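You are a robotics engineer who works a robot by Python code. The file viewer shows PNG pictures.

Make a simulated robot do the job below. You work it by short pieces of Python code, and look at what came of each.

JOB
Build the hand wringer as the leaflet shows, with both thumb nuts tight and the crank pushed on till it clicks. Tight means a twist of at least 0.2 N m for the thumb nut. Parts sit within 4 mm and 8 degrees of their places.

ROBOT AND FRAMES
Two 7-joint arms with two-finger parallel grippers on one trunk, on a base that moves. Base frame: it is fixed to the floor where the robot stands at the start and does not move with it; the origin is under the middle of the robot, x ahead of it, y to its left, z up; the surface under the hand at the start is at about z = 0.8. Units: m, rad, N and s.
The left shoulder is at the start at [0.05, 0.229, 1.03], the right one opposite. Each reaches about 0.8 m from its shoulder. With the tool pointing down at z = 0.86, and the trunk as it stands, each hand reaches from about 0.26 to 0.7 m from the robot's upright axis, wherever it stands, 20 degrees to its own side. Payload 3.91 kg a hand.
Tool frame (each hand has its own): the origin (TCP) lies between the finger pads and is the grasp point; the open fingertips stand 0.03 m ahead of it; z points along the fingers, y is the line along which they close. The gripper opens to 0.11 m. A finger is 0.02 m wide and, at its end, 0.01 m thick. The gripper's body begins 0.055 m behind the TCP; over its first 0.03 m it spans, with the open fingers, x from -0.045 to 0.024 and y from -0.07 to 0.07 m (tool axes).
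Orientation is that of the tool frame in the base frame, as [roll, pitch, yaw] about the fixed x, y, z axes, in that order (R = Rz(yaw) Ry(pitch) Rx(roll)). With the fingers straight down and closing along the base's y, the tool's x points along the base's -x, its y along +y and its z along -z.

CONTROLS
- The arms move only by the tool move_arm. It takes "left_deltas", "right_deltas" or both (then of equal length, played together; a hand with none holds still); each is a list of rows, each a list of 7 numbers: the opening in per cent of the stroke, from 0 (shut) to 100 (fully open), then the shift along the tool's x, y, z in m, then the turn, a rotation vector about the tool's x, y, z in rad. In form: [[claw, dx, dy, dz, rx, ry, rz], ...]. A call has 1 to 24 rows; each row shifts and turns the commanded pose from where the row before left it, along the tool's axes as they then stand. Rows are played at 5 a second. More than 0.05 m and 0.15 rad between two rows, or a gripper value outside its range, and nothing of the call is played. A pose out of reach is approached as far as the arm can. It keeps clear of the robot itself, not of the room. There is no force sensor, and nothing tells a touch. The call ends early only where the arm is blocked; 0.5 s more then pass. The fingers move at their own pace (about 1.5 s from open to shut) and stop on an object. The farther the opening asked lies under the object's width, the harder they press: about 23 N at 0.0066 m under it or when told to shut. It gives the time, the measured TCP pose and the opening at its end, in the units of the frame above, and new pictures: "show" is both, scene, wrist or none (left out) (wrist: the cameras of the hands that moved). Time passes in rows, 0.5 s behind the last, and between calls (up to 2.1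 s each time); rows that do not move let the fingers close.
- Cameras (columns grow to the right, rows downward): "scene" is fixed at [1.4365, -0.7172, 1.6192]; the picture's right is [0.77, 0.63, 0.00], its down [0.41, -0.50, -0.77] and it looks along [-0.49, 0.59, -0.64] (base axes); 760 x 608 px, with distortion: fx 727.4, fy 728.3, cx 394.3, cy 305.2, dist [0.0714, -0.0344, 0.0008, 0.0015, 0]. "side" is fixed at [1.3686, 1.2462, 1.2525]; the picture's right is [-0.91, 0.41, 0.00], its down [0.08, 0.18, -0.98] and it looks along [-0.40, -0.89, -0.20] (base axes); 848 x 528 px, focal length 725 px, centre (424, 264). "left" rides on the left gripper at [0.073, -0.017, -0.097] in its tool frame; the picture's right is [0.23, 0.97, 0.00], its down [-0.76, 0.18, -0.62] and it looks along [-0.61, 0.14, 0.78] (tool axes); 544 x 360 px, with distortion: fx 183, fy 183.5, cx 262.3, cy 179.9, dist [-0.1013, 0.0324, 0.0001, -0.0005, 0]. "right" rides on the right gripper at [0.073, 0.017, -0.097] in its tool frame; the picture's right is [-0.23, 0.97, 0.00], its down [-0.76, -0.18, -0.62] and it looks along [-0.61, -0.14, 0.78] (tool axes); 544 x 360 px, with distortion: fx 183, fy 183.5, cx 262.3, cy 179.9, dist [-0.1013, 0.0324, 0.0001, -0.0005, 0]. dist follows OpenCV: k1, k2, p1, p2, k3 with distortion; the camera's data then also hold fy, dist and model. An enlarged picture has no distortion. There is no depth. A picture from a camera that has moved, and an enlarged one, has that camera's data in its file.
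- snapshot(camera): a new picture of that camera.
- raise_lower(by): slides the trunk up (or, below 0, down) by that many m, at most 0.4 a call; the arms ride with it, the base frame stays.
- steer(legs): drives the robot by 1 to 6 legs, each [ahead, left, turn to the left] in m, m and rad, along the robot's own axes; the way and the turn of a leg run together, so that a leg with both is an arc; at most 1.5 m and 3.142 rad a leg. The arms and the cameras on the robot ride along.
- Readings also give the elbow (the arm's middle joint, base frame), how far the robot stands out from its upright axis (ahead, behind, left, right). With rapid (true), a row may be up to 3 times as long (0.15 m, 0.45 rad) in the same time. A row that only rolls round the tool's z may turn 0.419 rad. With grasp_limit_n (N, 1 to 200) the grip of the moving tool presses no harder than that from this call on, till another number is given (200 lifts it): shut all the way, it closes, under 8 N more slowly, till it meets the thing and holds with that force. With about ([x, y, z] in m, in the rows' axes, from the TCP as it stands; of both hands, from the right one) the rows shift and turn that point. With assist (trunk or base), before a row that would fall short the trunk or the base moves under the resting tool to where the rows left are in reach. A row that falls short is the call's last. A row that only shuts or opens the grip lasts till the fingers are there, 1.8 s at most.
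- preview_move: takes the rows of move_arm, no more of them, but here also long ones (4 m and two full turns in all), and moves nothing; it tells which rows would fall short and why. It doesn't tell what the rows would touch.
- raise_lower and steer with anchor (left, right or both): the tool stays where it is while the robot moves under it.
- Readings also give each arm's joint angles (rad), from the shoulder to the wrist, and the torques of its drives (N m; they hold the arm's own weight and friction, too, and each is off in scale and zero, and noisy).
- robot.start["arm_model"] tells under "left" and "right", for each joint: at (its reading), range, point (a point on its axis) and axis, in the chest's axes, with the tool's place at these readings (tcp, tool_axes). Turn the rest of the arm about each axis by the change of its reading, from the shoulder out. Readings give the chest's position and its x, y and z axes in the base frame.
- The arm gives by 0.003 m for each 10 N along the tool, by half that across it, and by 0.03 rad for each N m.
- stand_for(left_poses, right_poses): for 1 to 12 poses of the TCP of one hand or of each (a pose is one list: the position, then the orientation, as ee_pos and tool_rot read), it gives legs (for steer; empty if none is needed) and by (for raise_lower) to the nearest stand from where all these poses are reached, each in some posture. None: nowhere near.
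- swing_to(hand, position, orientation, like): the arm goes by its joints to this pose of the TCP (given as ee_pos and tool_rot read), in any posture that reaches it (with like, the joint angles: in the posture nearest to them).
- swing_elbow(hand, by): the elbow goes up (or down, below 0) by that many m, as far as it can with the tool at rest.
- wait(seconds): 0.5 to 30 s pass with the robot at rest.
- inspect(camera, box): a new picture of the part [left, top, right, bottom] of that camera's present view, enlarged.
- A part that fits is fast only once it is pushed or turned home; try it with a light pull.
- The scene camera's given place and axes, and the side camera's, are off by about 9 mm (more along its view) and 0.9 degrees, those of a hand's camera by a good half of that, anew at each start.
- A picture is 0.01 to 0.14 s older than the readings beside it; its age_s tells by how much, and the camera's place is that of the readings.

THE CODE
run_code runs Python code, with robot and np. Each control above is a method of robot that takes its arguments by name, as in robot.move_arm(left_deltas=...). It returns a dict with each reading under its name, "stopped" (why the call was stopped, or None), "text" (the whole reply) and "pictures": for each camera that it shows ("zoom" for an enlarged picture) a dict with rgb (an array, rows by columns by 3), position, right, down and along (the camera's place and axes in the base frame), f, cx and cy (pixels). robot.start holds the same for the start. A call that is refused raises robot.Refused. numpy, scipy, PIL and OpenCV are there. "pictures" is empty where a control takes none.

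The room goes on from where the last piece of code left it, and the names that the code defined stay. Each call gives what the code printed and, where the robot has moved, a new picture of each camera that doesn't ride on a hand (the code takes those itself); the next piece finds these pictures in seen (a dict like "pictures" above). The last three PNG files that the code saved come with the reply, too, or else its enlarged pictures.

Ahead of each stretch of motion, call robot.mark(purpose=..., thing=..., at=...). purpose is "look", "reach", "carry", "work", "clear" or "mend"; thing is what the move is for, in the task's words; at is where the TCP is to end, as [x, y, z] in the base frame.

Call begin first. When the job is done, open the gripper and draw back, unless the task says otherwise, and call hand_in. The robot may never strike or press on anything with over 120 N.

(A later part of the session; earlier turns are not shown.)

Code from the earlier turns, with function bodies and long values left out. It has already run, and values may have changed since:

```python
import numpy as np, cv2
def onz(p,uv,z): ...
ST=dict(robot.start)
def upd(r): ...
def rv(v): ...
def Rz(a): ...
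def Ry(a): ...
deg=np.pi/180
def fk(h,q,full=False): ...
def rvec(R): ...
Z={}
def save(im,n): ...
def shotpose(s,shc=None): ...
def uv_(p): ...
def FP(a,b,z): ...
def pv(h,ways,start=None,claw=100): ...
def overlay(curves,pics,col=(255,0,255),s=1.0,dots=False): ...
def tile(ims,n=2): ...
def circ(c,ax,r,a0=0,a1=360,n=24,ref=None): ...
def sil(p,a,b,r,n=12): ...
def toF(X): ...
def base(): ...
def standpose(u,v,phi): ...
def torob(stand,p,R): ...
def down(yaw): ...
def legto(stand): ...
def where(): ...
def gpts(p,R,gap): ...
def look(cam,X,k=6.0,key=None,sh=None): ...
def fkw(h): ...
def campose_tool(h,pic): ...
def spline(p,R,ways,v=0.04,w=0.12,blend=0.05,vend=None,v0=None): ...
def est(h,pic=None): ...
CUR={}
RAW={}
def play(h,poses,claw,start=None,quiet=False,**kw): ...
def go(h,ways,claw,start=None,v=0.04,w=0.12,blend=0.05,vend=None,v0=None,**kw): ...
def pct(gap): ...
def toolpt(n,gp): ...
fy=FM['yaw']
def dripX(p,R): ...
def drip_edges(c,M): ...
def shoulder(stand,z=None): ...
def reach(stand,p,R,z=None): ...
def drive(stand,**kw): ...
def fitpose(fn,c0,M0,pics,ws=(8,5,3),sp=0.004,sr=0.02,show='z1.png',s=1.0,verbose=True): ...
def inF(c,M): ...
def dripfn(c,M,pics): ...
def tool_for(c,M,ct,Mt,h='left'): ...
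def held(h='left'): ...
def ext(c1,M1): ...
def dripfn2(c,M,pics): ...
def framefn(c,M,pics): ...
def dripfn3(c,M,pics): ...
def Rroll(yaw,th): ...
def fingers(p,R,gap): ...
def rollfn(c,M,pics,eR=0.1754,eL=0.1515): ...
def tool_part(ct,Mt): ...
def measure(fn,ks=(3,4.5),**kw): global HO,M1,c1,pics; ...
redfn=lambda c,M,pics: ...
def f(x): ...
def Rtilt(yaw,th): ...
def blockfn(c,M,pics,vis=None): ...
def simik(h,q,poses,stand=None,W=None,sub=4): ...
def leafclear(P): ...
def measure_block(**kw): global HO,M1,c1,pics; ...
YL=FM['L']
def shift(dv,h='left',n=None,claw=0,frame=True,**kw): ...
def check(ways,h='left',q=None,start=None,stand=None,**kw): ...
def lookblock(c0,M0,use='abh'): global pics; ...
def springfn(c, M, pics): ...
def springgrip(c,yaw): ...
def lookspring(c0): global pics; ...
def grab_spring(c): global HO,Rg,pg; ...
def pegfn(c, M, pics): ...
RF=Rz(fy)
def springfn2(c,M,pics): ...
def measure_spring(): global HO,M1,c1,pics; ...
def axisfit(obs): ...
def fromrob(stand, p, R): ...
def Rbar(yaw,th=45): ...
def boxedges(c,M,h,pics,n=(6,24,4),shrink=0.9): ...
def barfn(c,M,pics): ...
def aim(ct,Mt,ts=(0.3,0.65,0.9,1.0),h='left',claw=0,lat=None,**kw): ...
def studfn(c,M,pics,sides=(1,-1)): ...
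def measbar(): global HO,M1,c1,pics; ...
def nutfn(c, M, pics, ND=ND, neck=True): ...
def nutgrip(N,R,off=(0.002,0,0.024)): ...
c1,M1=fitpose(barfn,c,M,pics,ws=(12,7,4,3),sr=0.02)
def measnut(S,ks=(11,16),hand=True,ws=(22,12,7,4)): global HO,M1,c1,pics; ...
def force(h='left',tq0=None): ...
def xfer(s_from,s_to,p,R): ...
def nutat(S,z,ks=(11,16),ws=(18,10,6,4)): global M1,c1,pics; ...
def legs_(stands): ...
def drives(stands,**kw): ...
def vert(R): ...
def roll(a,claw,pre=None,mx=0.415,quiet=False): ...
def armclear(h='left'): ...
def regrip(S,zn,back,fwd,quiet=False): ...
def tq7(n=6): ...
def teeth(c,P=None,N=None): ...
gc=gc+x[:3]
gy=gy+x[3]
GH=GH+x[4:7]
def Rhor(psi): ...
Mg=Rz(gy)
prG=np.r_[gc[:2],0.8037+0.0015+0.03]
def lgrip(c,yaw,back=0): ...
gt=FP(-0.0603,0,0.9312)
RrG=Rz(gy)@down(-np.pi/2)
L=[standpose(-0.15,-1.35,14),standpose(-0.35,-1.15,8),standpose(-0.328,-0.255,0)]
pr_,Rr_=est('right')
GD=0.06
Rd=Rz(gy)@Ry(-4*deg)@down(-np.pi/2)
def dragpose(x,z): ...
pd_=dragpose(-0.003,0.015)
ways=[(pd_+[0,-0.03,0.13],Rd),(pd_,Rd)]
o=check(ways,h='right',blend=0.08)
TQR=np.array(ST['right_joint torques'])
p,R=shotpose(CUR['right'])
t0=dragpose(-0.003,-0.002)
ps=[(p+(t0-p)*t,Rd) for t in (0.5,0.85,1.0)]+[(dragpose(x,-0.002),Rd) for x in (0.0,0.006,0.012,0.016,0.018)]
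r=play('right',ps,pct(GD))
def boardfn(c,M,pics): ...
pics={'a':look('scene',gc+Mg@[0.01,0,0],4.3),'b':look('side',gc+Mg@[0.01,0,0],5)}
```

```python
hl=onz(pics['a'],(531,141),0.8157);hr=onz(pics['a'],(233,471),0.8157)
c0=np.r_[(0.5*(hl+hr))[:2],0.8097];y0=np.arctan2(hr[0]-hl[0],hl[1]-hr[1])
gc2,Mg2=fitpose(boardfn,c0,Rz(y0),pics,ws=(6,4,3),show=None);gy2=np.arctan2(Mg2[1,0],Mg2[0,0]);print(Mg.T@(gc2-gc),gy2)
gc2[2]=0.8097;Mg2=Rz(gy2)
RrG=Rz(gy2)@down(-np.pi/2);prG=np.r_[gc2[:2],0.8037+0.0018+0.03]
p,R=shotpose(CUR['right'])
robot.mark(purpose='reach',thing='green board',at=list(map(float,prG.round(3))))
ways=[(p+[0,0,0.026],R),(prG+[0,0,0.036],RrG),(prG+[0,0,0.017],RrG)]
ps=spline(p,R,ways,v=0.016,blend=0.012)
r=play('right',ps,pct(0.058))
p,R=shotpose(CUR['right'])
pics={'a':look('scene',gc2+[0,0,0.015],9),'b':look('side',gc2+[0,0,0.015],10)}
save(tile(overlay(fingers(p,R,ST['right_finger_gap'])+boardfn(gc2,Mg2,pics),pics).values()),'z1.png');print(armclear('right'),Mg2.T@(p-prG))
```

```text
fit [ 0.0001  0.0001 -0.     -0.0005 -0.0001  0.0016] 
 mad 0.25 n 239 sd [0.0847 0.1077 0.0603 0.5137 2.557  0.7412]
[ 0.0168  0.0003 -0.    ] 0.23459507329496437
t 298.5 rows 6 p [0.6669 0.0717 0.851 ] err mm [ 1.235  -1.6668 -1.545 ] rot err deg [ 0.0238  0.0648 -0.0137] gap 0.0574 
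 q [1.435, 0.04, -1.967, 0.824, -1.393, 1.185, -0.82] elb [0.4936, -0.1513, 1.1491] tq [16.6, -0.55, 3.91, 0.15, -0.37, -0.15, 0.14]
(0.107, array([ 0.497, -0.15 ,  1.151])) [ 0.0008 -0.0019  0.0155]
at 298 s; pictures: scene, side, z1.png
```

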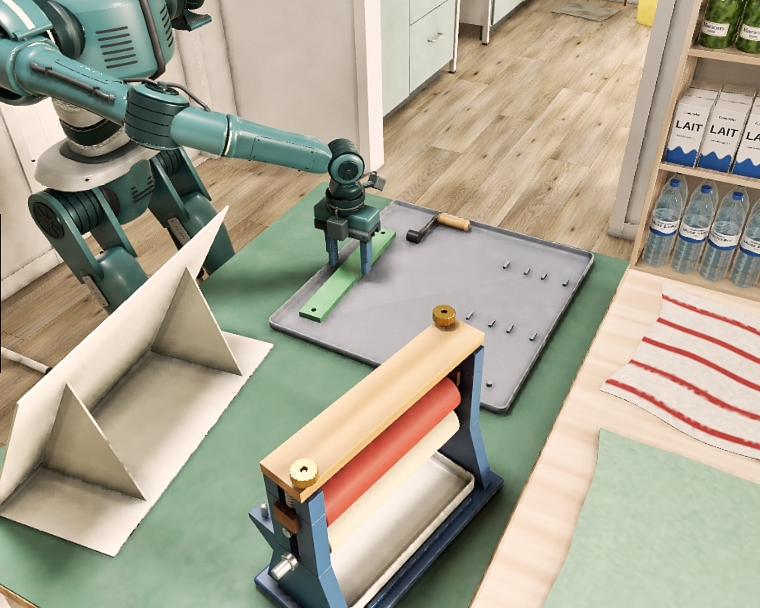

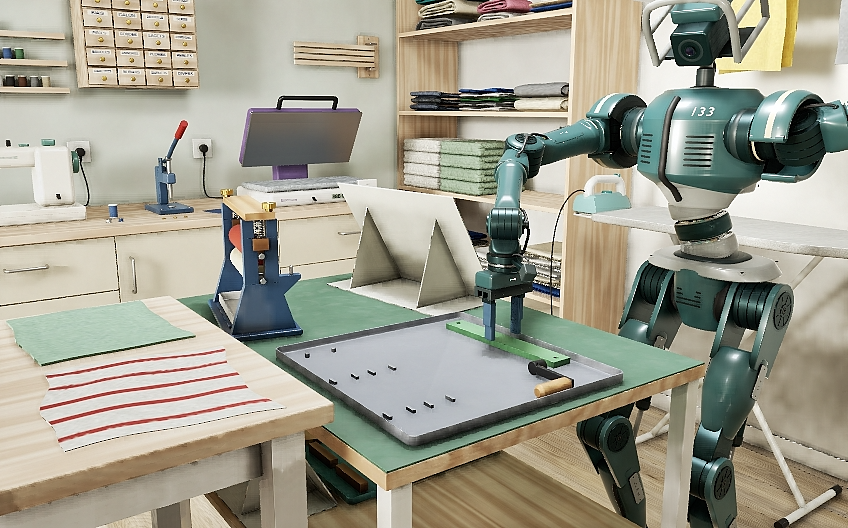

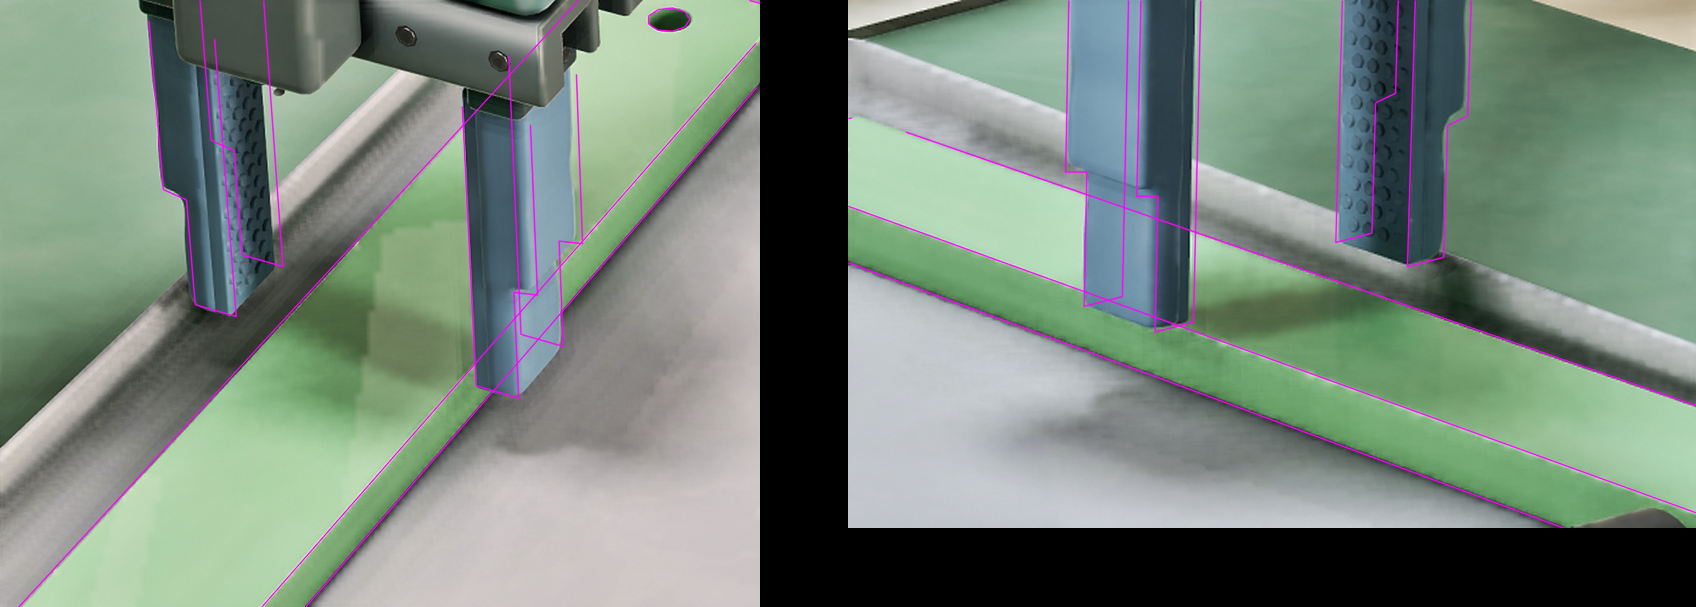

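```python
p,R=shotpose(CUR['right']);tg=prG+Mg2@[0.0005,0,0.0003]
r=play('right',[(p+(tg-p)*t,RrG) for t in (0.45,0.85,1.0)],pct(0.054))
p,R=shotpose(CUR['right']);print(Mg2.T@(p-prG))
if abs(p[2]-prG[2])<0.003:
    r=play('right',[(p,R)],0)
    p,R=shotpose(CUR['right']);dd=R.T@(gc2-p);dd[1]=0;HR=(dd,R.T@Mg2)
    if 0.040<r['right_finger_gap']<0.047:
        ph=p+Mg2@[0.03,0,0.16]
        robot.mark(purpose='carry',thing='green board',at=list(map(float,ph.round(3))))
        r=go('right',[(p+[0,0,0.05],R),(ph,R)],0,v=0.035,v0=[0.3,0.6],blend=0.04)
        p,R=shotpose(CUR['right']);c,M=p+R@HR[0],R@HR[1]
        pics={'a':look('scene',c,3.5),'b':look('side',c,4.5)}
        hc,Mh=fitpose(boardfn,c,M,pics,ws=(12,7,4,3),sr=0.04);print(hc,rvec(Mh)/deg,R.T@(hc-p))
```

```text
t 299.3 rows 3 p [0.6661 0.0741 0.8357] err mm [-0.1201  0.6576 -0.1073] rot err deg [ 0.0486  0.0935 -0.0117] gap 0.0547 
 q [1.401, 0.014, -1.97, 0.773, -1.396, 1.171, -0.84] elb [0.4912, -0.1424, 1.1371] tq [16.68, -0.75, 3.94, 0.38, -0.33, -0.16, 0.08]
[0.0005 0.0007 0.0002]
t 300.4 rows 1 p [0.6661 0.074  0.8357] err mm [ 0.0892 -0.1335 -0.0102] rot err deg [ 0.0205 -0.094   0.0251] gap 0.0435 
 q [1.401, 0.016, -1.97, 0.775, -1.398, 1.169, -0.838] elb [0.4941, -0.1429, 1.1402] tq [16.78, -0.7, 3.9, 0.4, -0.28, -0.08, 0.07]
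t 302.3 rows 7 p [0.6968 0.0849 0.9959] err mm [1.4651 3.982  0.2293] rot err deg [-0.0639  0.1094  0.0812] gap 0.0435 
 q [1.648, -0.002, -1.854, 0.716, -1.304, 1.447, -0.909] elb [0.4971, -0.1368, 1.2166] tq [18.27, 0.74, 4.16, 0.09, -0.35, -0.06, 0.15]
fit [ 0.0002 -0.0006 -0.0008  0.0003 -0.0036 -0.0005] 
 mad 0.5 n 239 sd [0.1066 0.1529 0.0623 0.5416 3.0285 0.9655]
[0.6971 0.0839 0.9691] [-0.0106 -0.0854 13.4949] [-0.0011  0.0001  0.0268]
at 302 s; pictures: scene, side, z1.png
```

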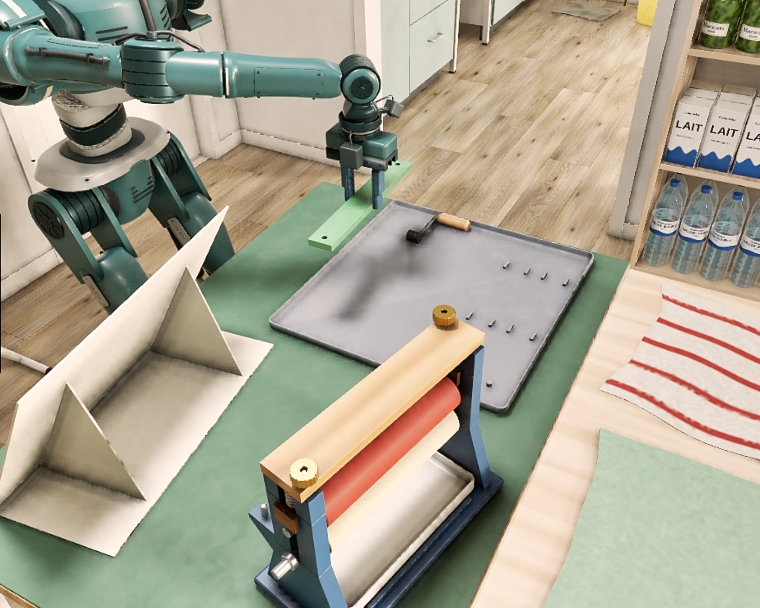

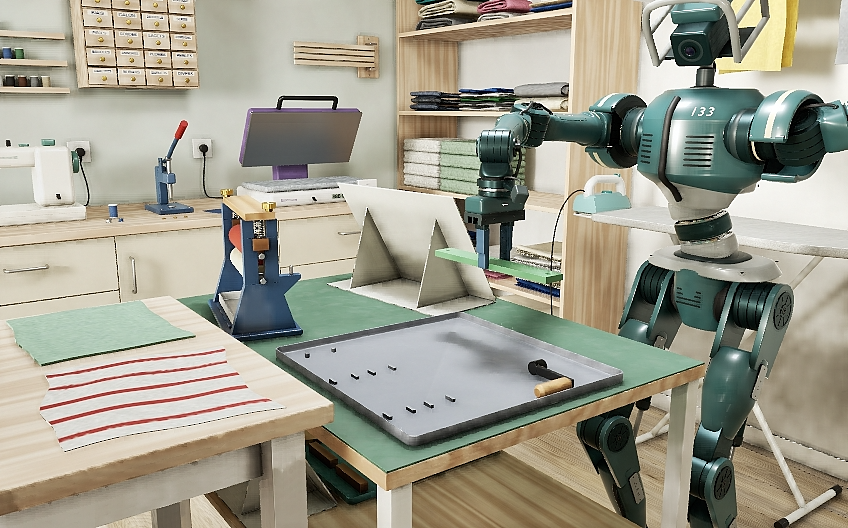

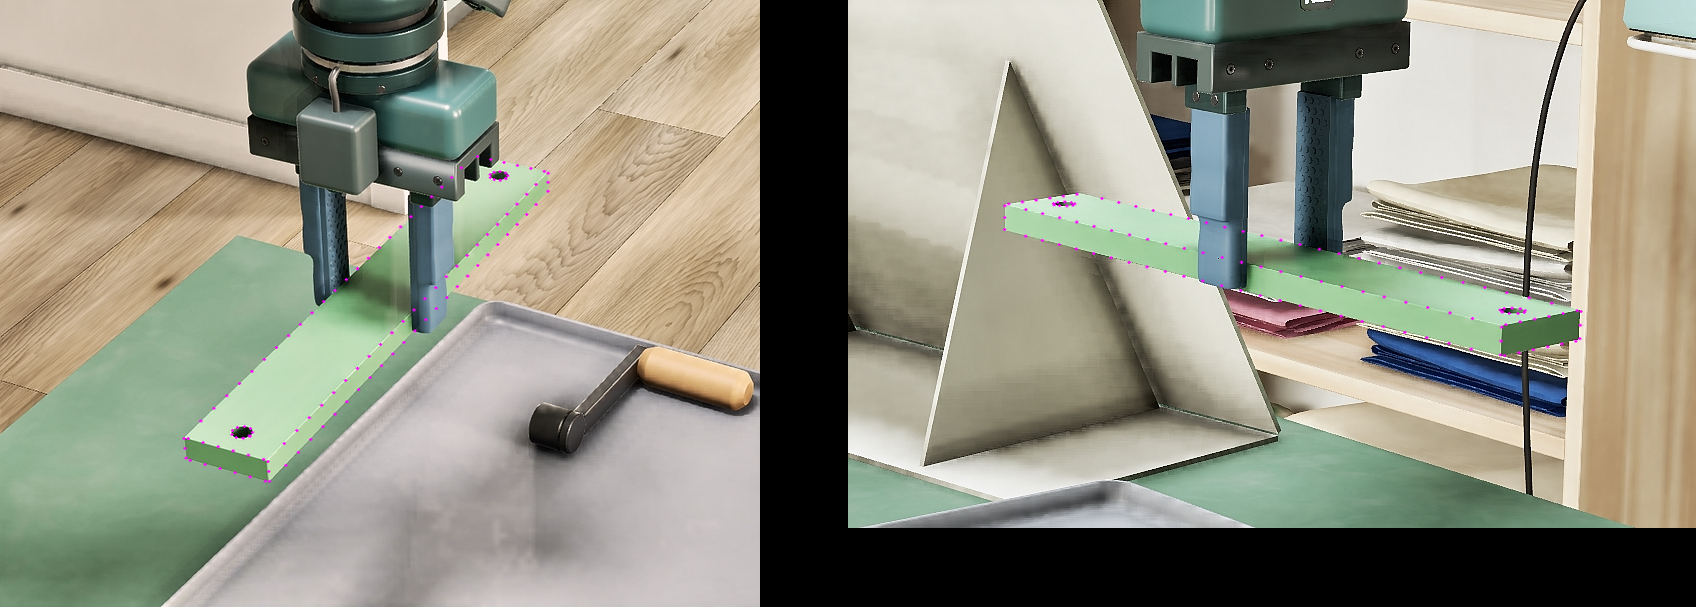

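```python
hy=np.arctan2(Mh[1,0],Mh[0,0]);PSI=-33*deg;YG=0.06
def lgrip(c,yaw,back=0): 
    R=Rhor(yaw+PSI);return c+Rz(yaw)@[0.001,YG,0]-R[:,2]*(0.018+back),R
lw=lgrip(hc,hy,0.09);pl_,Rl_=est('left');q0=np.array(ST['left_joint angles'])
o=simik('left',[0.9,1.3,-1.5,1.9,1.9,0.7,0.8],[lw]*4);qlike=o[-1][0];print(qlike.round(2),o[-1][2],o[-1][1][3].round(3),lw[0])
c,th=base()
for t in np.linspace(0,1,9):
    x,X,P,Ax=fk('left',q0+(qlike-q0)*t,True);tip=Rz(th)@(x+0.03*X[:,2])+c;print(round(t,2),tip.round(3),'in board',(Mh.T@(tip-hc)).round(3),'wrist',(Rz(th)@P[5]+c).round(3))
S_G=base();S_P=standpose(-0.297,-0.45,47)
o=check([lgrip(hc,hy)],q=qlike,start=lw);q=o[-1][0]
for t in np.linspace(0,1,30):
    s=(S_G[0]*(1-t)+S_P[0]*t,S_G[1]*(1-t)+S_P[1]*t);o=simik('left',q,[lgrip(hc,hy)],s);q=o[-1][0]
print(' after base',q.round(2),o[-1][2].round(4),o[-1][1][3].round(3),leafclear(o[-1][1]))
w=[lgrip(FP(-0.15,0.27,0.985),0.5*(hy+fy)),lgrip(gt+RF@[-0.025,0,0.05],fy),lgrip(gt,fy)]
o=check(w,q=q,start=lgrip(hc,hy),stand=S_P,blend=[0.1,0.02]);print('  q6 min',min(a[0][5] for a in o))
# cartesian alternative to the swing
mid=(0.5*(pl_+lw[0])+[0.05,0.08,0.03],Rl_@rv(0.5*rvec(Rl_.T@lw[1])))
o=check([mid,lw],blend=0.2);print([a[0][5].round(2) for a in o[::4]])
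```

```text
[ 0.91  0.82 -1.58  1.94  2.19  0.7   0.43] 4.758424807146289e-05 [0.235 0.473 1.061] [0.5823 0.1785 0.9691]
0.0 [0.035 0.74  1.146] in board [-0.491  0.792  0.178] wrist [0.035 0.739 1.366]
0.12 [0.157 0.762 1.07 ] in board [-0.367  0.786  0.101] wrist [0.127 0.746 1.287]
0.25 [0.285 0.741 1.002] in board [-0.247  0.735  0.033] wrist [0.214 0.725 1.209]
0.38 [0.405 0.677 0.95 ] in board [-0.146  0.645 -0.019] wrist [0.29  0.677 1.137]
0.5 [0.504 0.583 0.918] in board [-0.071  0.53  -0.05 ] wrist [0.352 0.608 1.076]
0.62 [0.574 0.472 0.909] in board [-0.029  0.406 -0.06 ] wrist [0.395 0.522 1.027]
0.75 [0.613 0.358 0.919] in board [-0.018  0.286 -0.05 ] wrist [0.418 0.428 0.993]
0.88 [0.624 0.255 0.941] in board [-0.032  0.183 -0.028] wrist [0.42  0.332 0.974]
1.0 [0.611 0.168 0.969] in board [-0.064  0.102  0.   ] wrist [0.403 0.242 0.969]
leaf clear 0.375 ik err 0.0 limit margin [1.97 0.98 0.99 0.61 0.61 1.31 2.54] end q [ 1.    0.58 -1.54  1.62  2.25  0.6   0.46] elbow [0.294 0.425 1.054]
 after base [ 0.45  1.89 -2.    1.97  1.71  1.55  1.46] 0.0 [0.485 0.228 1.269] 0.318
leaf clear 0.107 ik err 0.0 limit margin [1.61 0.67 0.59 0.55 0.93 0.49 1.53] end q [ 0.98  0.79 -1.42  0.83  1.57  0.49  1.46] elbow [0.625 0.015 1.073]
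  q6 min 0.43770446082698633
leaf clear 0.432 ik err 0.0 limit margin [1.52 0.4  0.96 0.27 0.59 0.24 0.  ] end q [ 0.37  0.67 -0.89  1.93 -0.74 -0.37  3.  ] elbow [0.166 0.426 0.969]
[np.float64(-1.76), np.float64(-1.72), np.float64(-1.61), np.float64(-1.44), np.float64(-1.2), np.float64(-0.91), np.float64(-0.58), np.float64(-0.22), np.float64(-0.17), np.float64(-0.35), np.float64(-0.4)]
at 302 s; pictures: none, as the robot has not moved
```

```python
HP=np.array([[sx,sy,sz] for sx in(-0.01,0.01) for sy in(-0.036,0.036) for sz in(0.03,-0.02)]+[[sx,sy,sz] for sx in(-0.045,0.024) for sy in(-0.062,0.062) for sz in(-0.055,-0.11)]+[[sx,sy,sz] for sx in(0.06,0.105) for sy in(-0.04,0.005) for sz in(-0.085,-0.13)])
lw=(lgrip(hc,hy,0.05)[0]+Mh@[-0.085,0.0,0.03],lgrip(hc,hy)[1])
o=simik('left',[0.9,1.3,-1.5,1.9,1.9,0.7,0.8],[lw]*4);qlike=o[-1][0];print(qlike.round(2),o[-1][2],o[-1][1][3].round(3),lw[0])
for t in np.linspace(0,1,11):
    x,X,P,Ax=fk('left',q0+(qlike-q0)*t,True);W=(HP@X.T+x)@Rz(th).T+c;B=(W-hc)@Mh
    dist=np.linalg.norm(np.maximum(np.abs(B)-GH,0),axis=1).min();print(round(t,1),'zmin',W[:,2].min().round(3),'to board',dist.round(3))
o=check([lgrip(hc,hy,0.05),lgrip(hc,hy)],q=qlike,start=lw,blend=0.03);print('q6',min(a[0][5] for a in o))
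def rpy(R):
    from scipy.spatial.transform import Rotation as Ro
    return Ro.from_matrix(R).as_euler('xyz')
print(rpy(lw[1]),rpy(Rl_),ST['left_tool_rot'])
```

```text
[ 0.91  0.82 -1.6   2.15  2.33  0.85  0.22] 6.630291686728418e-07 [0.232 0.474 1.061] [0.5373 0.1453 0.999 ]
0.0 zmin 1.146 to board 0.777
0.1 zmin 1.08 to board 0.701
0.2 zmin 1.019 to board 0.615
0.3 zmin 0.967 to board 0.517
0.4 zmin 0.928 to board 0.41
0.5 zmin 0.905 to board 0.302
0.6 zmin 0.898 to board 0.198
0.7 zmin 0.905 to board 0.106
0.8 zmin 0.907 to board 0.05
0.9 zmin 0.919 to board 0.054
1.0 zmin 0.937 to board 0.088
leaf clear 0.375 ik err 0.0 limit margin [1.98 0.98 0.97 0.4  0.54 1.18 2.56] end q [ 0.98  0.58 -1.52  1.62  2.25  0.59  0.45] elbow [0.292 0.425 1.051]
q6 0.592990941689425
[-1.5708  0.     -1.9112] [ 3.1379  0.0011 -2.3024] [3.137, 0.001, -2.303]
at 302 s; pictures: none, as the robot has not moved
```

```python
robot.mark(purpose='reach',thing='green board',at=list(map(float,lgrip(hc,hy)[0].round(3))))
r=upd(robot.swing_to(hand='left',position=[float(a) for a in lw[0]],orientation=[float(a) for a in rpy(lw[1])],like=[float(a) for a in qlike]))
print(r['text']);p,R=est('left');print((p-lw[0])*1e3,rvec(R@lw[1].T)/deg)
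pics={'a':look('scene',hc,2.8),'b':look('side',hc,3.2)}
hc,Mh=fitpose(boardfn,hc,Mh,pics,ws=(6,4,3),sr=0.04,show=None);print(hc,rvec(Mh)/deg)
save(tile(overlay(fingers(p,R,ST['left_finger_gap'])+boardfn(hc,Mh,pics),pics).values()),'z1.png')
```

```text
clock: 306.2
left_ee_pos: [0.5371, 0.1453, 0.9975]
left_tool_rot: [-1.571, 0.005, -1.909]
left_finger_gap: 0.0437
left_joint angles: [0.867, 0.826, -1.553, 2.15, 2.328, 0.834, 0.195]
left_joint torques: [8.51, 2.0, 4.95, 3.58, -0.72, 0.2, 0.11]
left_elbow: [0.2276, 0.472, 1.0559]
right_ee_pos: [0.6975, 0.0845, 0.9954]
right_tool_rot: [-3.141, -0.001, 1.808]
right_finger_gap: 0.0435
right_joint angles: [1.662, -0.005, -1.897, 0.716, -1.262, 1.429, -0.913]
right_joint torques: [18.52, 0.87, 4.18, -0.32, -0.27, -0.02, 0.1]
right_elbow: [0.4941, -0.1362, 1.2187]
trunk travel left (down, up): [-0.42, 0.083]
robot x, y, heading: [0.0974, -0.0064, 0.211]
stands out: [0.659, 0.295, 0.502, 0.295]
chest position: [0.1019, -0.0064, 1.2]
chest axes: [[0.9783, 0.2071, -0.0001], [-0.2071, 0.9783, 0.0001], [0.0001, 0.0, 1.0]]
[-0.1802  0.3157 -0.9998] [ 0.277  -0.1059  0.1034]
fit [-0.0001 -0.0002  0.0001 -0.0011  0.0022  0.0006] 
 mad 0.37 n 239 sd [0.1328 0.1836 0.0801 0.67   3.9252 1.1698]
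[0.697  0.0837 0.9693] [-0.0855  0.0321 13.5304]
at 306 s; pictures: scene, side, z1.png
```

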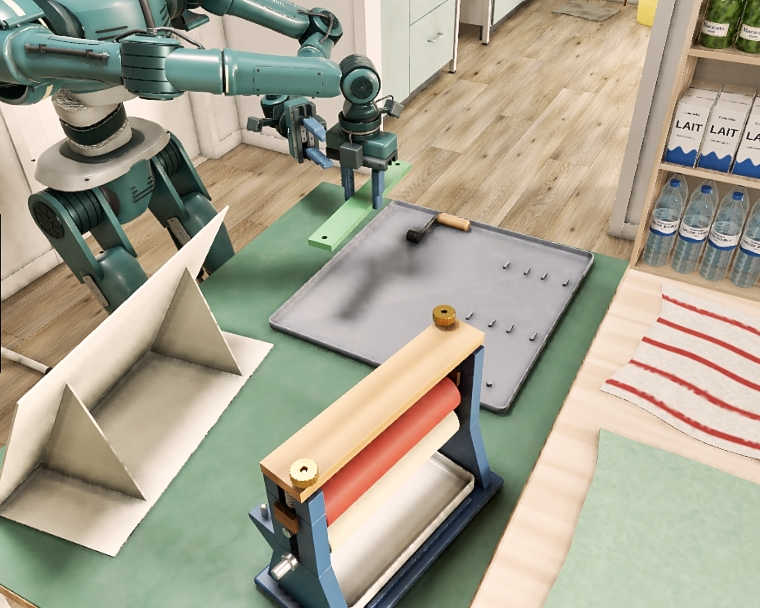

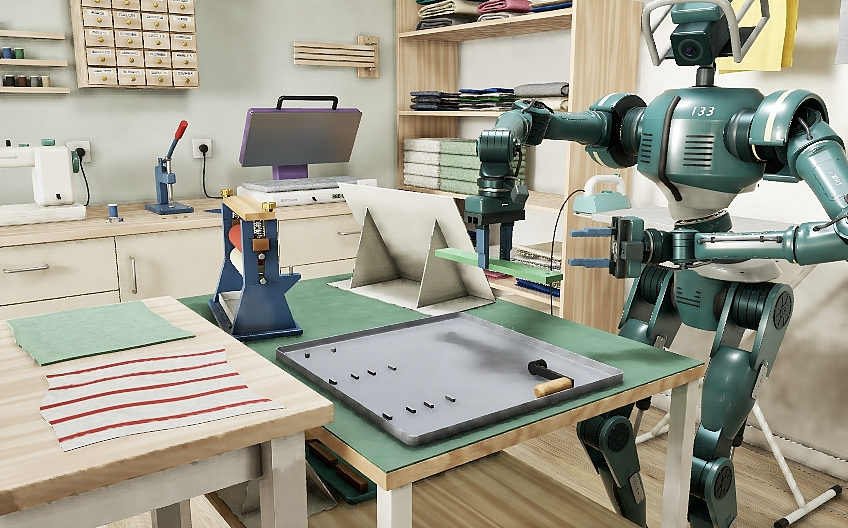

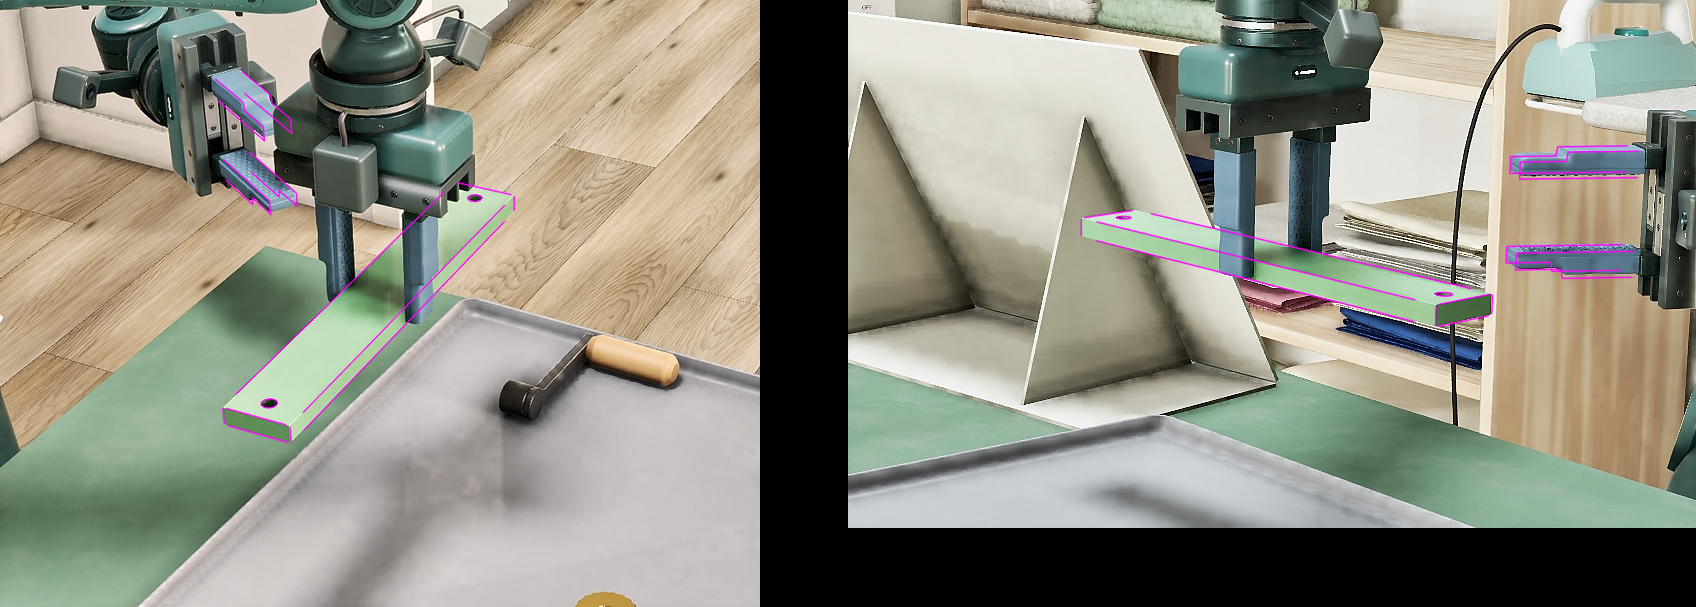

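```python
hy=np.arctan2(Mh[1,0],Mh[0,0])
ways=[lgrip(hc,hy,0.06),lgrip(hc,hy)]
print(pv('left',ways,claw=pct(0.036)))
r=go('left',ways,pct(0.036),v=0.03,blend=0.03,vend=[0.7,0.4])
p,R=shotpose(CUR['left']);print('board in tool',R.T@(hc+Mh@[0,YG,0]-p))
X=hc+Mh@[0,0.05,0.01]
pics={'a':look('scene',X,5),'b':look('side',X,7)}
save(tile(overlay(fingers(p,R,ST['left_finger_gap'])+boardfn(hc,Mh,pics),pics).values()),'z1.png')
```

```text
every row is in reach
t 307.9 rows 7 p [0.6664 0.1484 0.9707] err mm [-0.5692  0.1579  1.49  ] rot err deg [-0.1877  0.0944 -0.0378] gap 0.0356 
 q [0.941, 0.581, -1.464, 1.628, 2.258, 0.564, 0.4] elb [0.2849, 0.4239, 1.042] tq [11.82, 0.63, 5.94, 3.04, -0.47, 0.31, 0.11]
board in tool [0.0005 0.0016 0.0178]
at 308 s; pictures: scene, side, z1.png
```

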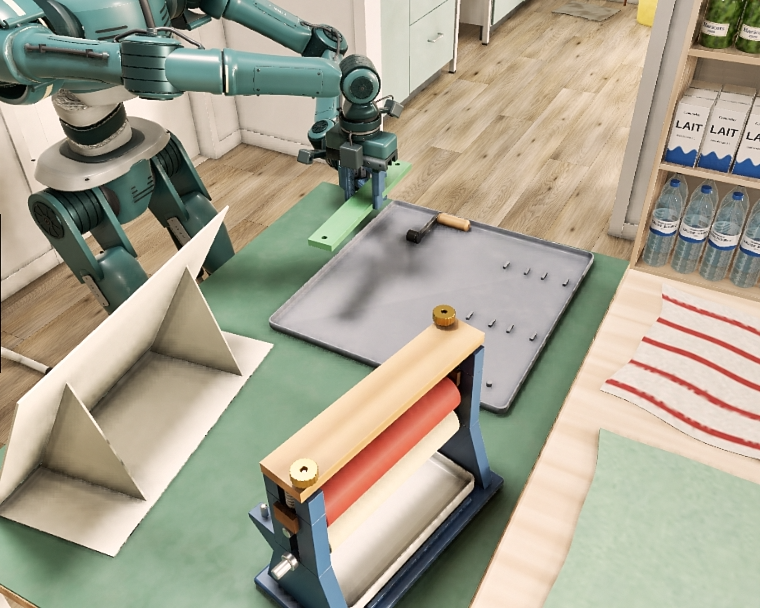

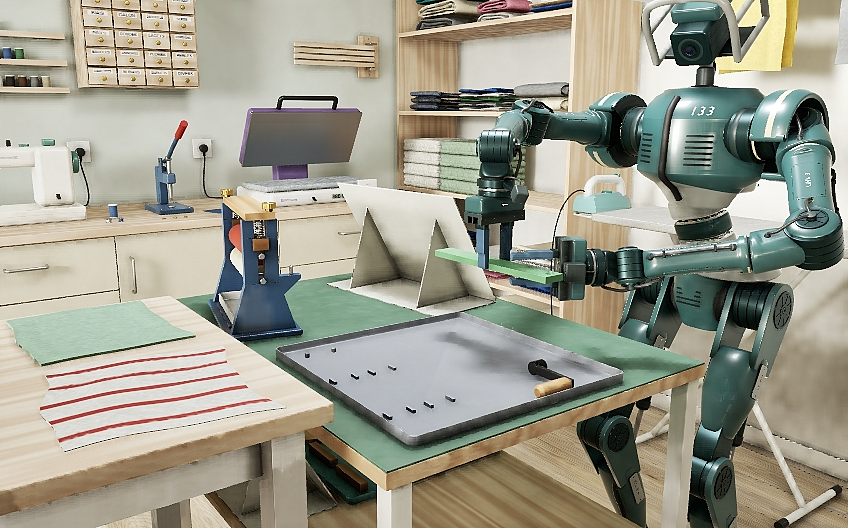

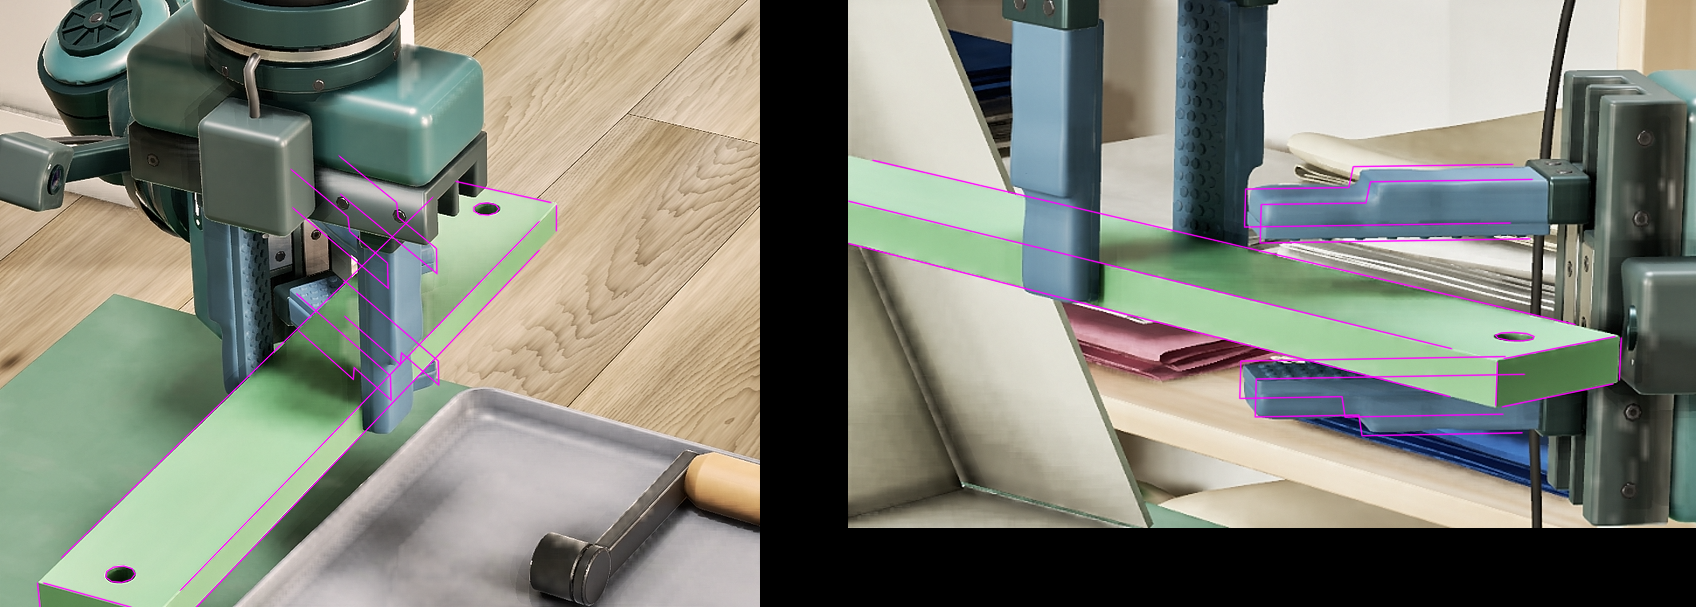

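```python
p,R=shotpose(CUR['left'])
r=play('left',[(p+[0,0,-0.0015],R)]*2,[pct(0.03),0])
p,R=shotpose(CUR['left']);HO=(R.T@(hc-p),R.T@Mh)
pr_,Rr_=est('right');c,th=base()
park=np.r_[(c+Rz(th)@[0.50,-0.14,0])[:2],1.16];Rpk=rv(np.array([0,0,0.3]))@Rz(th)@Ry(-20*deg)@Rz(-th)@Rr_
ways=[(pr_+[0,0,0.06],Rr_),(park,Rpk)]
o=check(ways,h='right',blend=0.04);print(pv('right',ways,claw=60))
x,X,P,Ax=fk('right',o[-1][0],True)
for s in [S_P,standpose(-0.289,-0.9,72)]:
    m=9
    for t in np.linspace(0,1,20):
        cc=c*(1-t)+s[0]*t;cc[2]=c[2];m=min(m,leafclear(P@Rz(th*(1-t)+s[1]*t).T+cc))
    print(m)
```

```text
t 308.8 rows 2 p [0.6648 0.1487 0.9694] err mm [-1.563   0.3255  0.133 ] rot err deg [0.0109 0.0189 0.0075] gap 0.0115 
 q [0.935, 0.579, -1.463, 1.625, 2.25, 0.562, 0.405] elb [0.2836, 0.4229, 1.0424] tq [12.02, 0.06, 5.3, 2.72, -0.35, 0.32, 0.1]
leaf clear 0.166 ik err 0.0 limit margin [0.87 0.39 0.67 0.68 1.47 0.51 2.08] end q [ 2.1   0.68 -1.82  1.77 -1.39  1.33 -0.83] elbow [ 0.45  -0.35   1.325]
every row is in reach
0.244
0.243
at 309 s; pictures: scene, side
```

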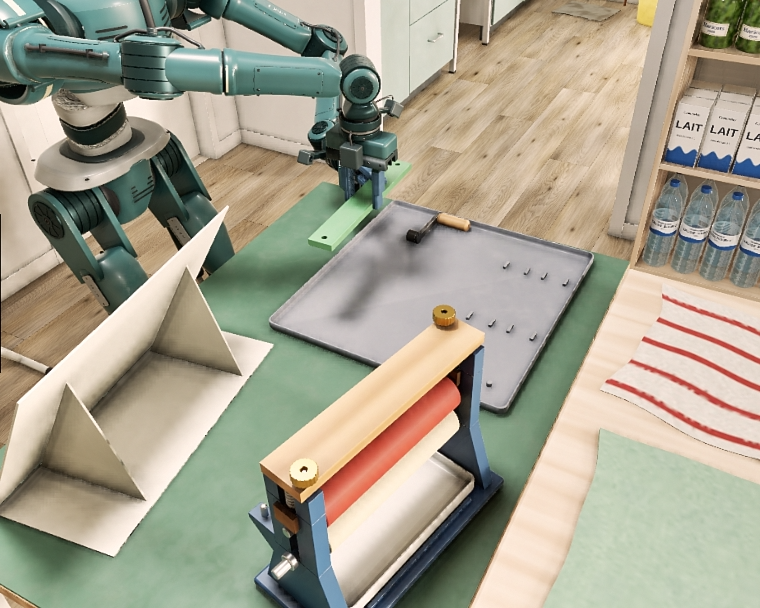

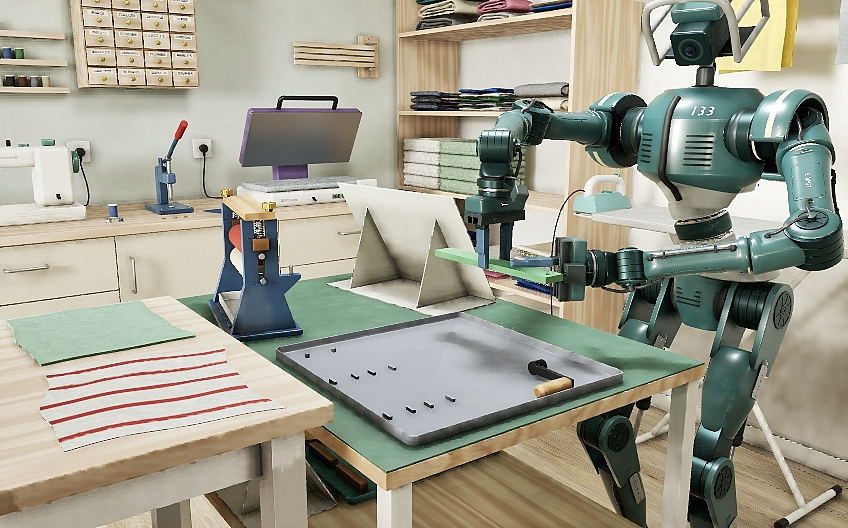

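```python
robot.mark(purpose='clear',thing='green board',at=list(map(float,park.round(3))))
ps=[(pr_,Rr_)]+spline(pr_,Rr_,ways,v=0.04,blend=0.04,v0=[0.4,0.7])
r=play('right',ps,pct(0.066));print(armclear('right'))
est('left')
measure(boardfn,ks=(3.5,4.5),ws=(10,6,4,3),sr=0.03)
print(rvec(Rz(-hy)@M1)/deg)
```

```text
t 311.5 rows 9 p [ 0.615  -0.042   1.1621] err mm [-3.693  -2.2588  2.092 ] rot err deg [ 0.1878 -0.036  -0.2746] gap 0.0664 
 q [2.091, 0.696, -1.789, 1.789, -1.403, 1.354, -0.815] elb [0.4519, -0.3562, 1.3204] tq [12.22, -1.76, 6.01, -1.11, -0.47, -0.28, 0.09]
(0.255, array([ 0.45 , -0.354,  1.322]))
fit [-0.0001 -0.0001 -0.0002 -0.0009  0.0022 -0.0004] 
 mad 0.43 n 243 sd [0.0947 0.1354 0.0603 0.4955 2.9529 0.8173]
in frame mm [-387.9  384.5  968.5] rot deg [-0.02  0.21 14.88]
in tool [0.0507 0.0005 0.052 ]
[ 0.0125  0.2135 -0.006 ]
at 312 s; pictures: scene, side, z1.png
```

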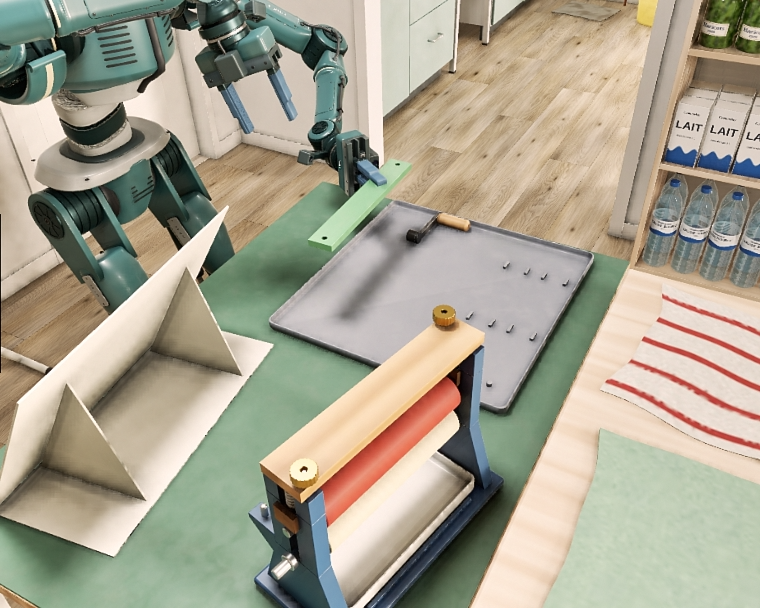

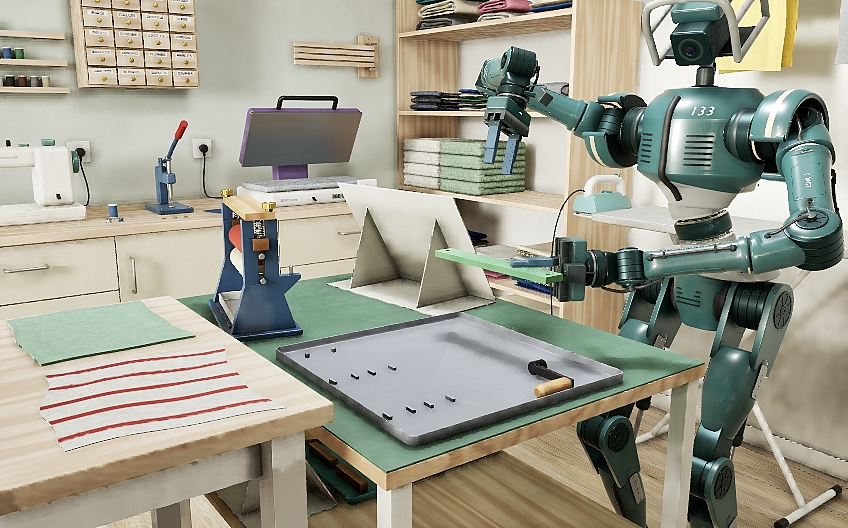

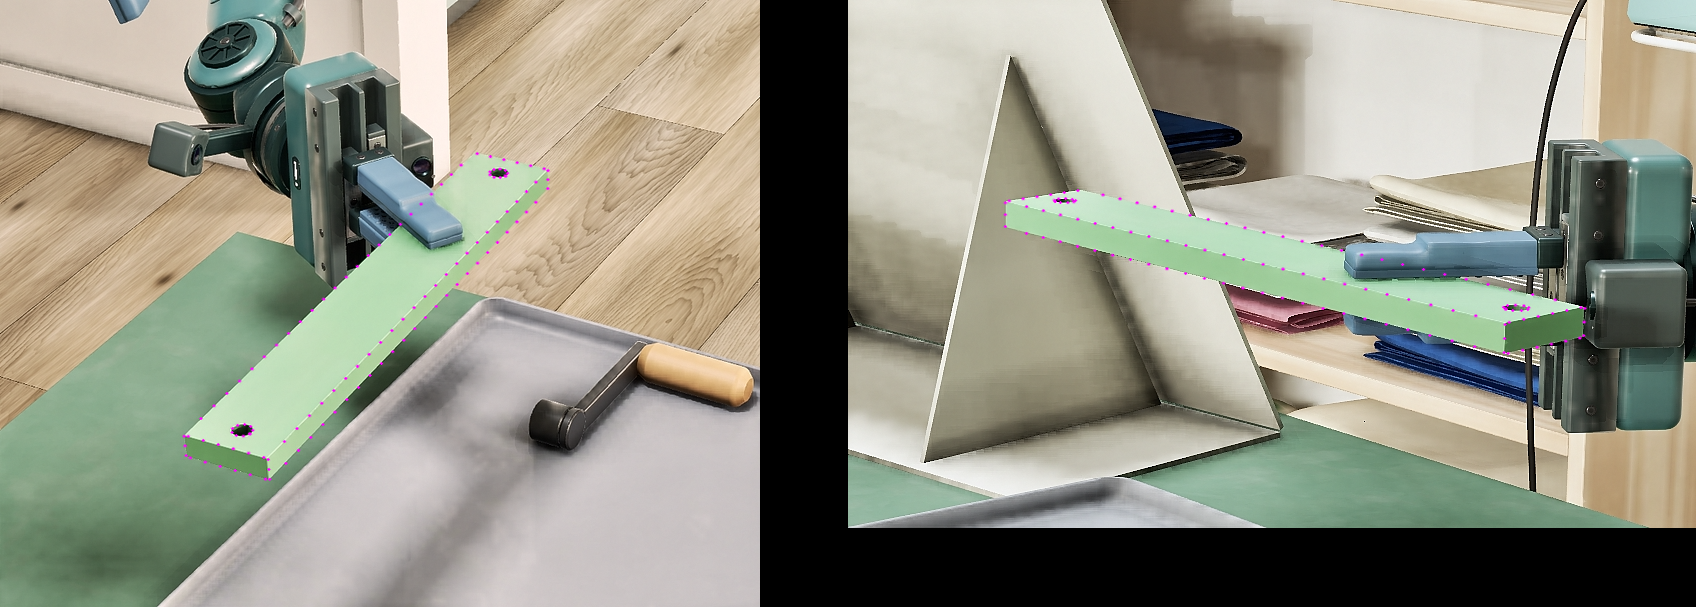

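```python
S_P=standpose(-0.303,-0.45,49)
pt,Rt=tool_part(gt,Rz(fy));print(reach(S_P,pt,Rt))
robot.mark(purpose='carry',thing='green board',at=list(map(float,pt.round(3))))
r=drive(S_P,anchor='left');print(ST['left_joint angles'],held()[0],armclear(),armclear('right'))
w=[tool_part(FP(-0.16,0.27,0.985),Rz(0.5*(hy+fy))),tool_part(gt+RF@[-0.03,0.0,0.045],Rz(fy)),tool_part(gt+RF@[-0.003,0,0.032],Rz(fy))]
o=check(w,blend=[0.1,0.02]);print('  q6 min',min(a[0][5] for a in o));print(pv('left',w+[(pt,Rt)],claw=0))
p,R=shotpose(CUR['left'])
for a,b in spline(p,R,w,blend=[0.1,0.02]):
    c=a+b@HO[0];M=b@HO[1];e1=c+M@[0.022,-0.15,-0.006];e2=c+M@[-0.022,-0.15,0];cam=a+b@[0.105,0,-0.13]
    print('rear-right',(toF(e1)*1e3).round(0),'front-right uv',uv_(e2).round(3),'cam uv',uv_(cam).round(3))
```

```text
0.572
steer: None dt 7.4
stand u,v [-0.2994 -0.4488] phi 48.31 z 1.2009
[0.291, 1.871, -1.941, 1.948, 1.761, 1.648, 1.496] [0.6957 0.0921 0.9681] (0.316, array([0.504, 0.214, 1.27 ])) (0.401, array([ 0.144, -0.691,  1.324]))
leaf clear 0.112 ik err 0.0 limit margin [1.45 0.68 0.65 0.57 0.94 0.39 1.51] end q [ 0.91  0.89 -1.24  1.    1.66  0.39  1.27] elbow [0.621 0.039 1.078]
  q6 min 0.39474132473170703
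every row is in reach
rear-right [-314.  245.  963.] front-right uv [ 0.269 -0.434] cam uv [ 0.104 -0.235]
rear-right [-284.  226.  965.] front-right uv [ 0.293 -0.458] cam uv [ 0.132 -0.255]
rear-right [-255.  208.  968.] front-right uv [ 0.318 -0.482] cam uv [ 0.16  -0.276]
rear-right [-226.  190.  970.] front-right uv [ 0.342 -0.505] cam uv [ 0.189 -0.297]
rear-right [-196.  172.  973.] front-right uv [ 0.367 -0.529] cam uv [ 0.217 -0.317]
rear-right [-169.  151.  975.] front-right uv [ 0.389 -0.554] cam uv [ 0.244 -0.34 ]
rear-right [-144.  126.  976.] front-right uv [ 0.407 -0.584] cam uv [ 0.266 -0.366]
rear-right [-125.   96.  977.] front-right uv [ 0.419 -0.616] cam uv [ 0.282 -0.396]
rear-right [-110.   62.  977.] front-right uv [ 0.426 -0.652] cam uv [ 0.293 -0.429]
rear-right [-101.   26.  976.] front-right uv [ 0.427 -0.688] cam uv [ 0.298 -0.463]
rear-right [-94. -10. 975.] front-right uv [ 0.425 -0.724] cam uv [ 0.3   -0.497]
rear-right [-87. -47. 974.] front-right uv [ 0.423 -0.761] cam uv [ 0.303 -0.532]
rear-right [-81. -84. 972.] front-right uv [ 0.421 -0.797] cam uv [ 0.305 -0.566]
rear-right [ -74. -120.  971.] front-right uv [ 0.42  -0.834] cam uv [ 0.307 -0.6  ]
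rear-right [ -58. -150.  965.] front-right uv [ 0.428 -0.865] cam uv [ 0.319 -0.63 ]
rear-right [ -41. -150.  957.] front-right uv [ 0.444 -0.87 ] cam uv [ 0.335 -0.635]
at 319 s; pictures: scene, side
```

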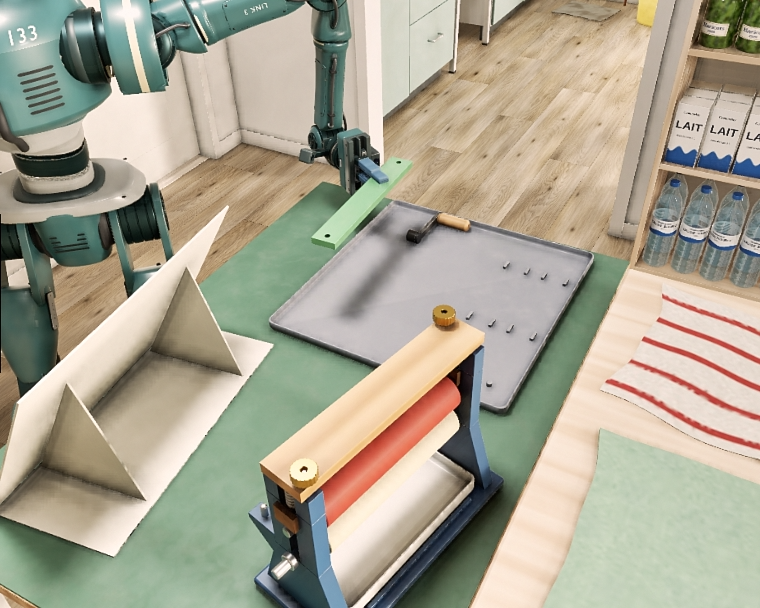

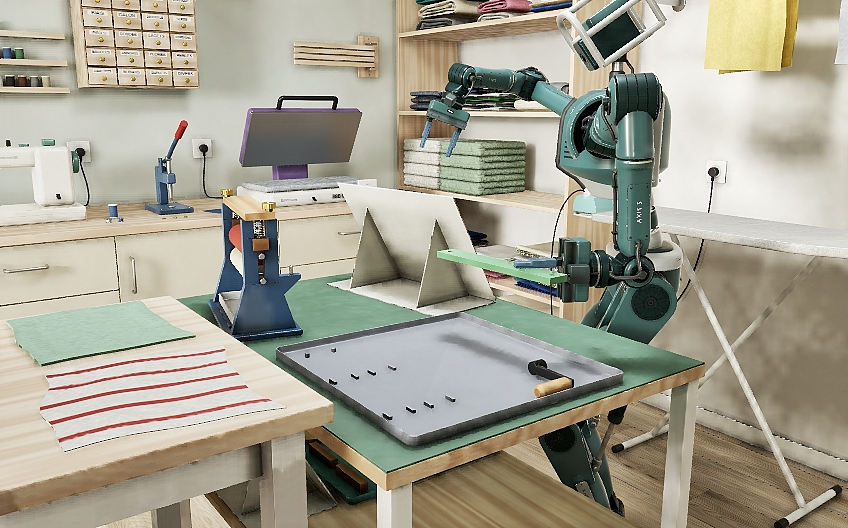

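```python
w=[tool_part(FP(-0.16,0.27,0.985),Rz(0.5*(hy+fy))),tool_part(gt+RF@[-0.035,0.0,0.045],Rz(fy)),tool_part(gt+RF@[-0.006,0,0.031],Rz(fy))]
r=go('left',w,0,v=0.04,blend=[0.1,0.02],v0=[0.3,0.6],vend=[0.7,0.45,0.25]);print(armclear())
def measboard():
    global HO,c1,M1,pics
    c,M=held();pics={'a':look('scene',FP(-0.06,-0.13,0.955),5.5),'a2':look('scene',FP(-0.06,0.11,0.955),6),'b':look('side',FP(-0.06,0.03,0.95),8)}
    c1,M1=fitpose(boardfn,c,M,pics,ws=(12,7,4,3),sr=0.02,show=None);inF(c1,M1);p,R=shotpose(CUR['left']);HO=(R.T@(c1-p),R.T@M1);print('in tool',HO[0])
    for s in(1,-1): print('hole',s,((toF(c1+M1@[0,s*0.1351,-0.006])-[-0.0603,s*YL,0.9438])*1e3).round(2))
    pins=[(k,C) for k,P in pics.items() for s in(1,-1) for C in sil(P,FP(-0.0603,s*YL,0.926),FP(-0.0603,s*YL,0.942),0.004,8)]
    save(tile(list(overlay(boardfn(c1,M1,pics)+pins,pics,dots=True).values())+[cv2.resize(Z[CUR['left']+'_full']['rgb'],None,fx=1.5,fy=1.5)]),'z1.png')
measboard()
```

```text
t 322.8 rows 17 p [ 0.9948 -0.2386  0.9619] err mm [-0.4647 -1.6268 -0.8087] rot err deg [0.2301 0.0103 0.2304] gap 0.0115 
 q [0.887, 0.888, -1.196, 1.016, 1.67, 0.386, 1.225] elb [0.619, 0.0389, 1.0763] tq [13.58, 5.05, 5.43, 1.23, -0.1, 1.09, 0.16]
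(0.11, array([0.617, 0.04 , 1.075]))
fit [-0.0002 -0.      0.001  -0.0003 -0.0076  0.0006] 
 mad 0.42 n 123 sd [0.1198 0.1208 0.1204 1.0135 3.2701 0.9708]
in frame mm [-66.6  -1.6 962.1] rot deg [ 0.21 -0.42  0.26]
in tool [ 0.0508 -0.0005  0.0518]
hole 1 [-6.9  -1.66 12.81]
hole -1 [-5.66 -1.5  11.81]
at 323 s; pictures: scene, side, z1.png
```

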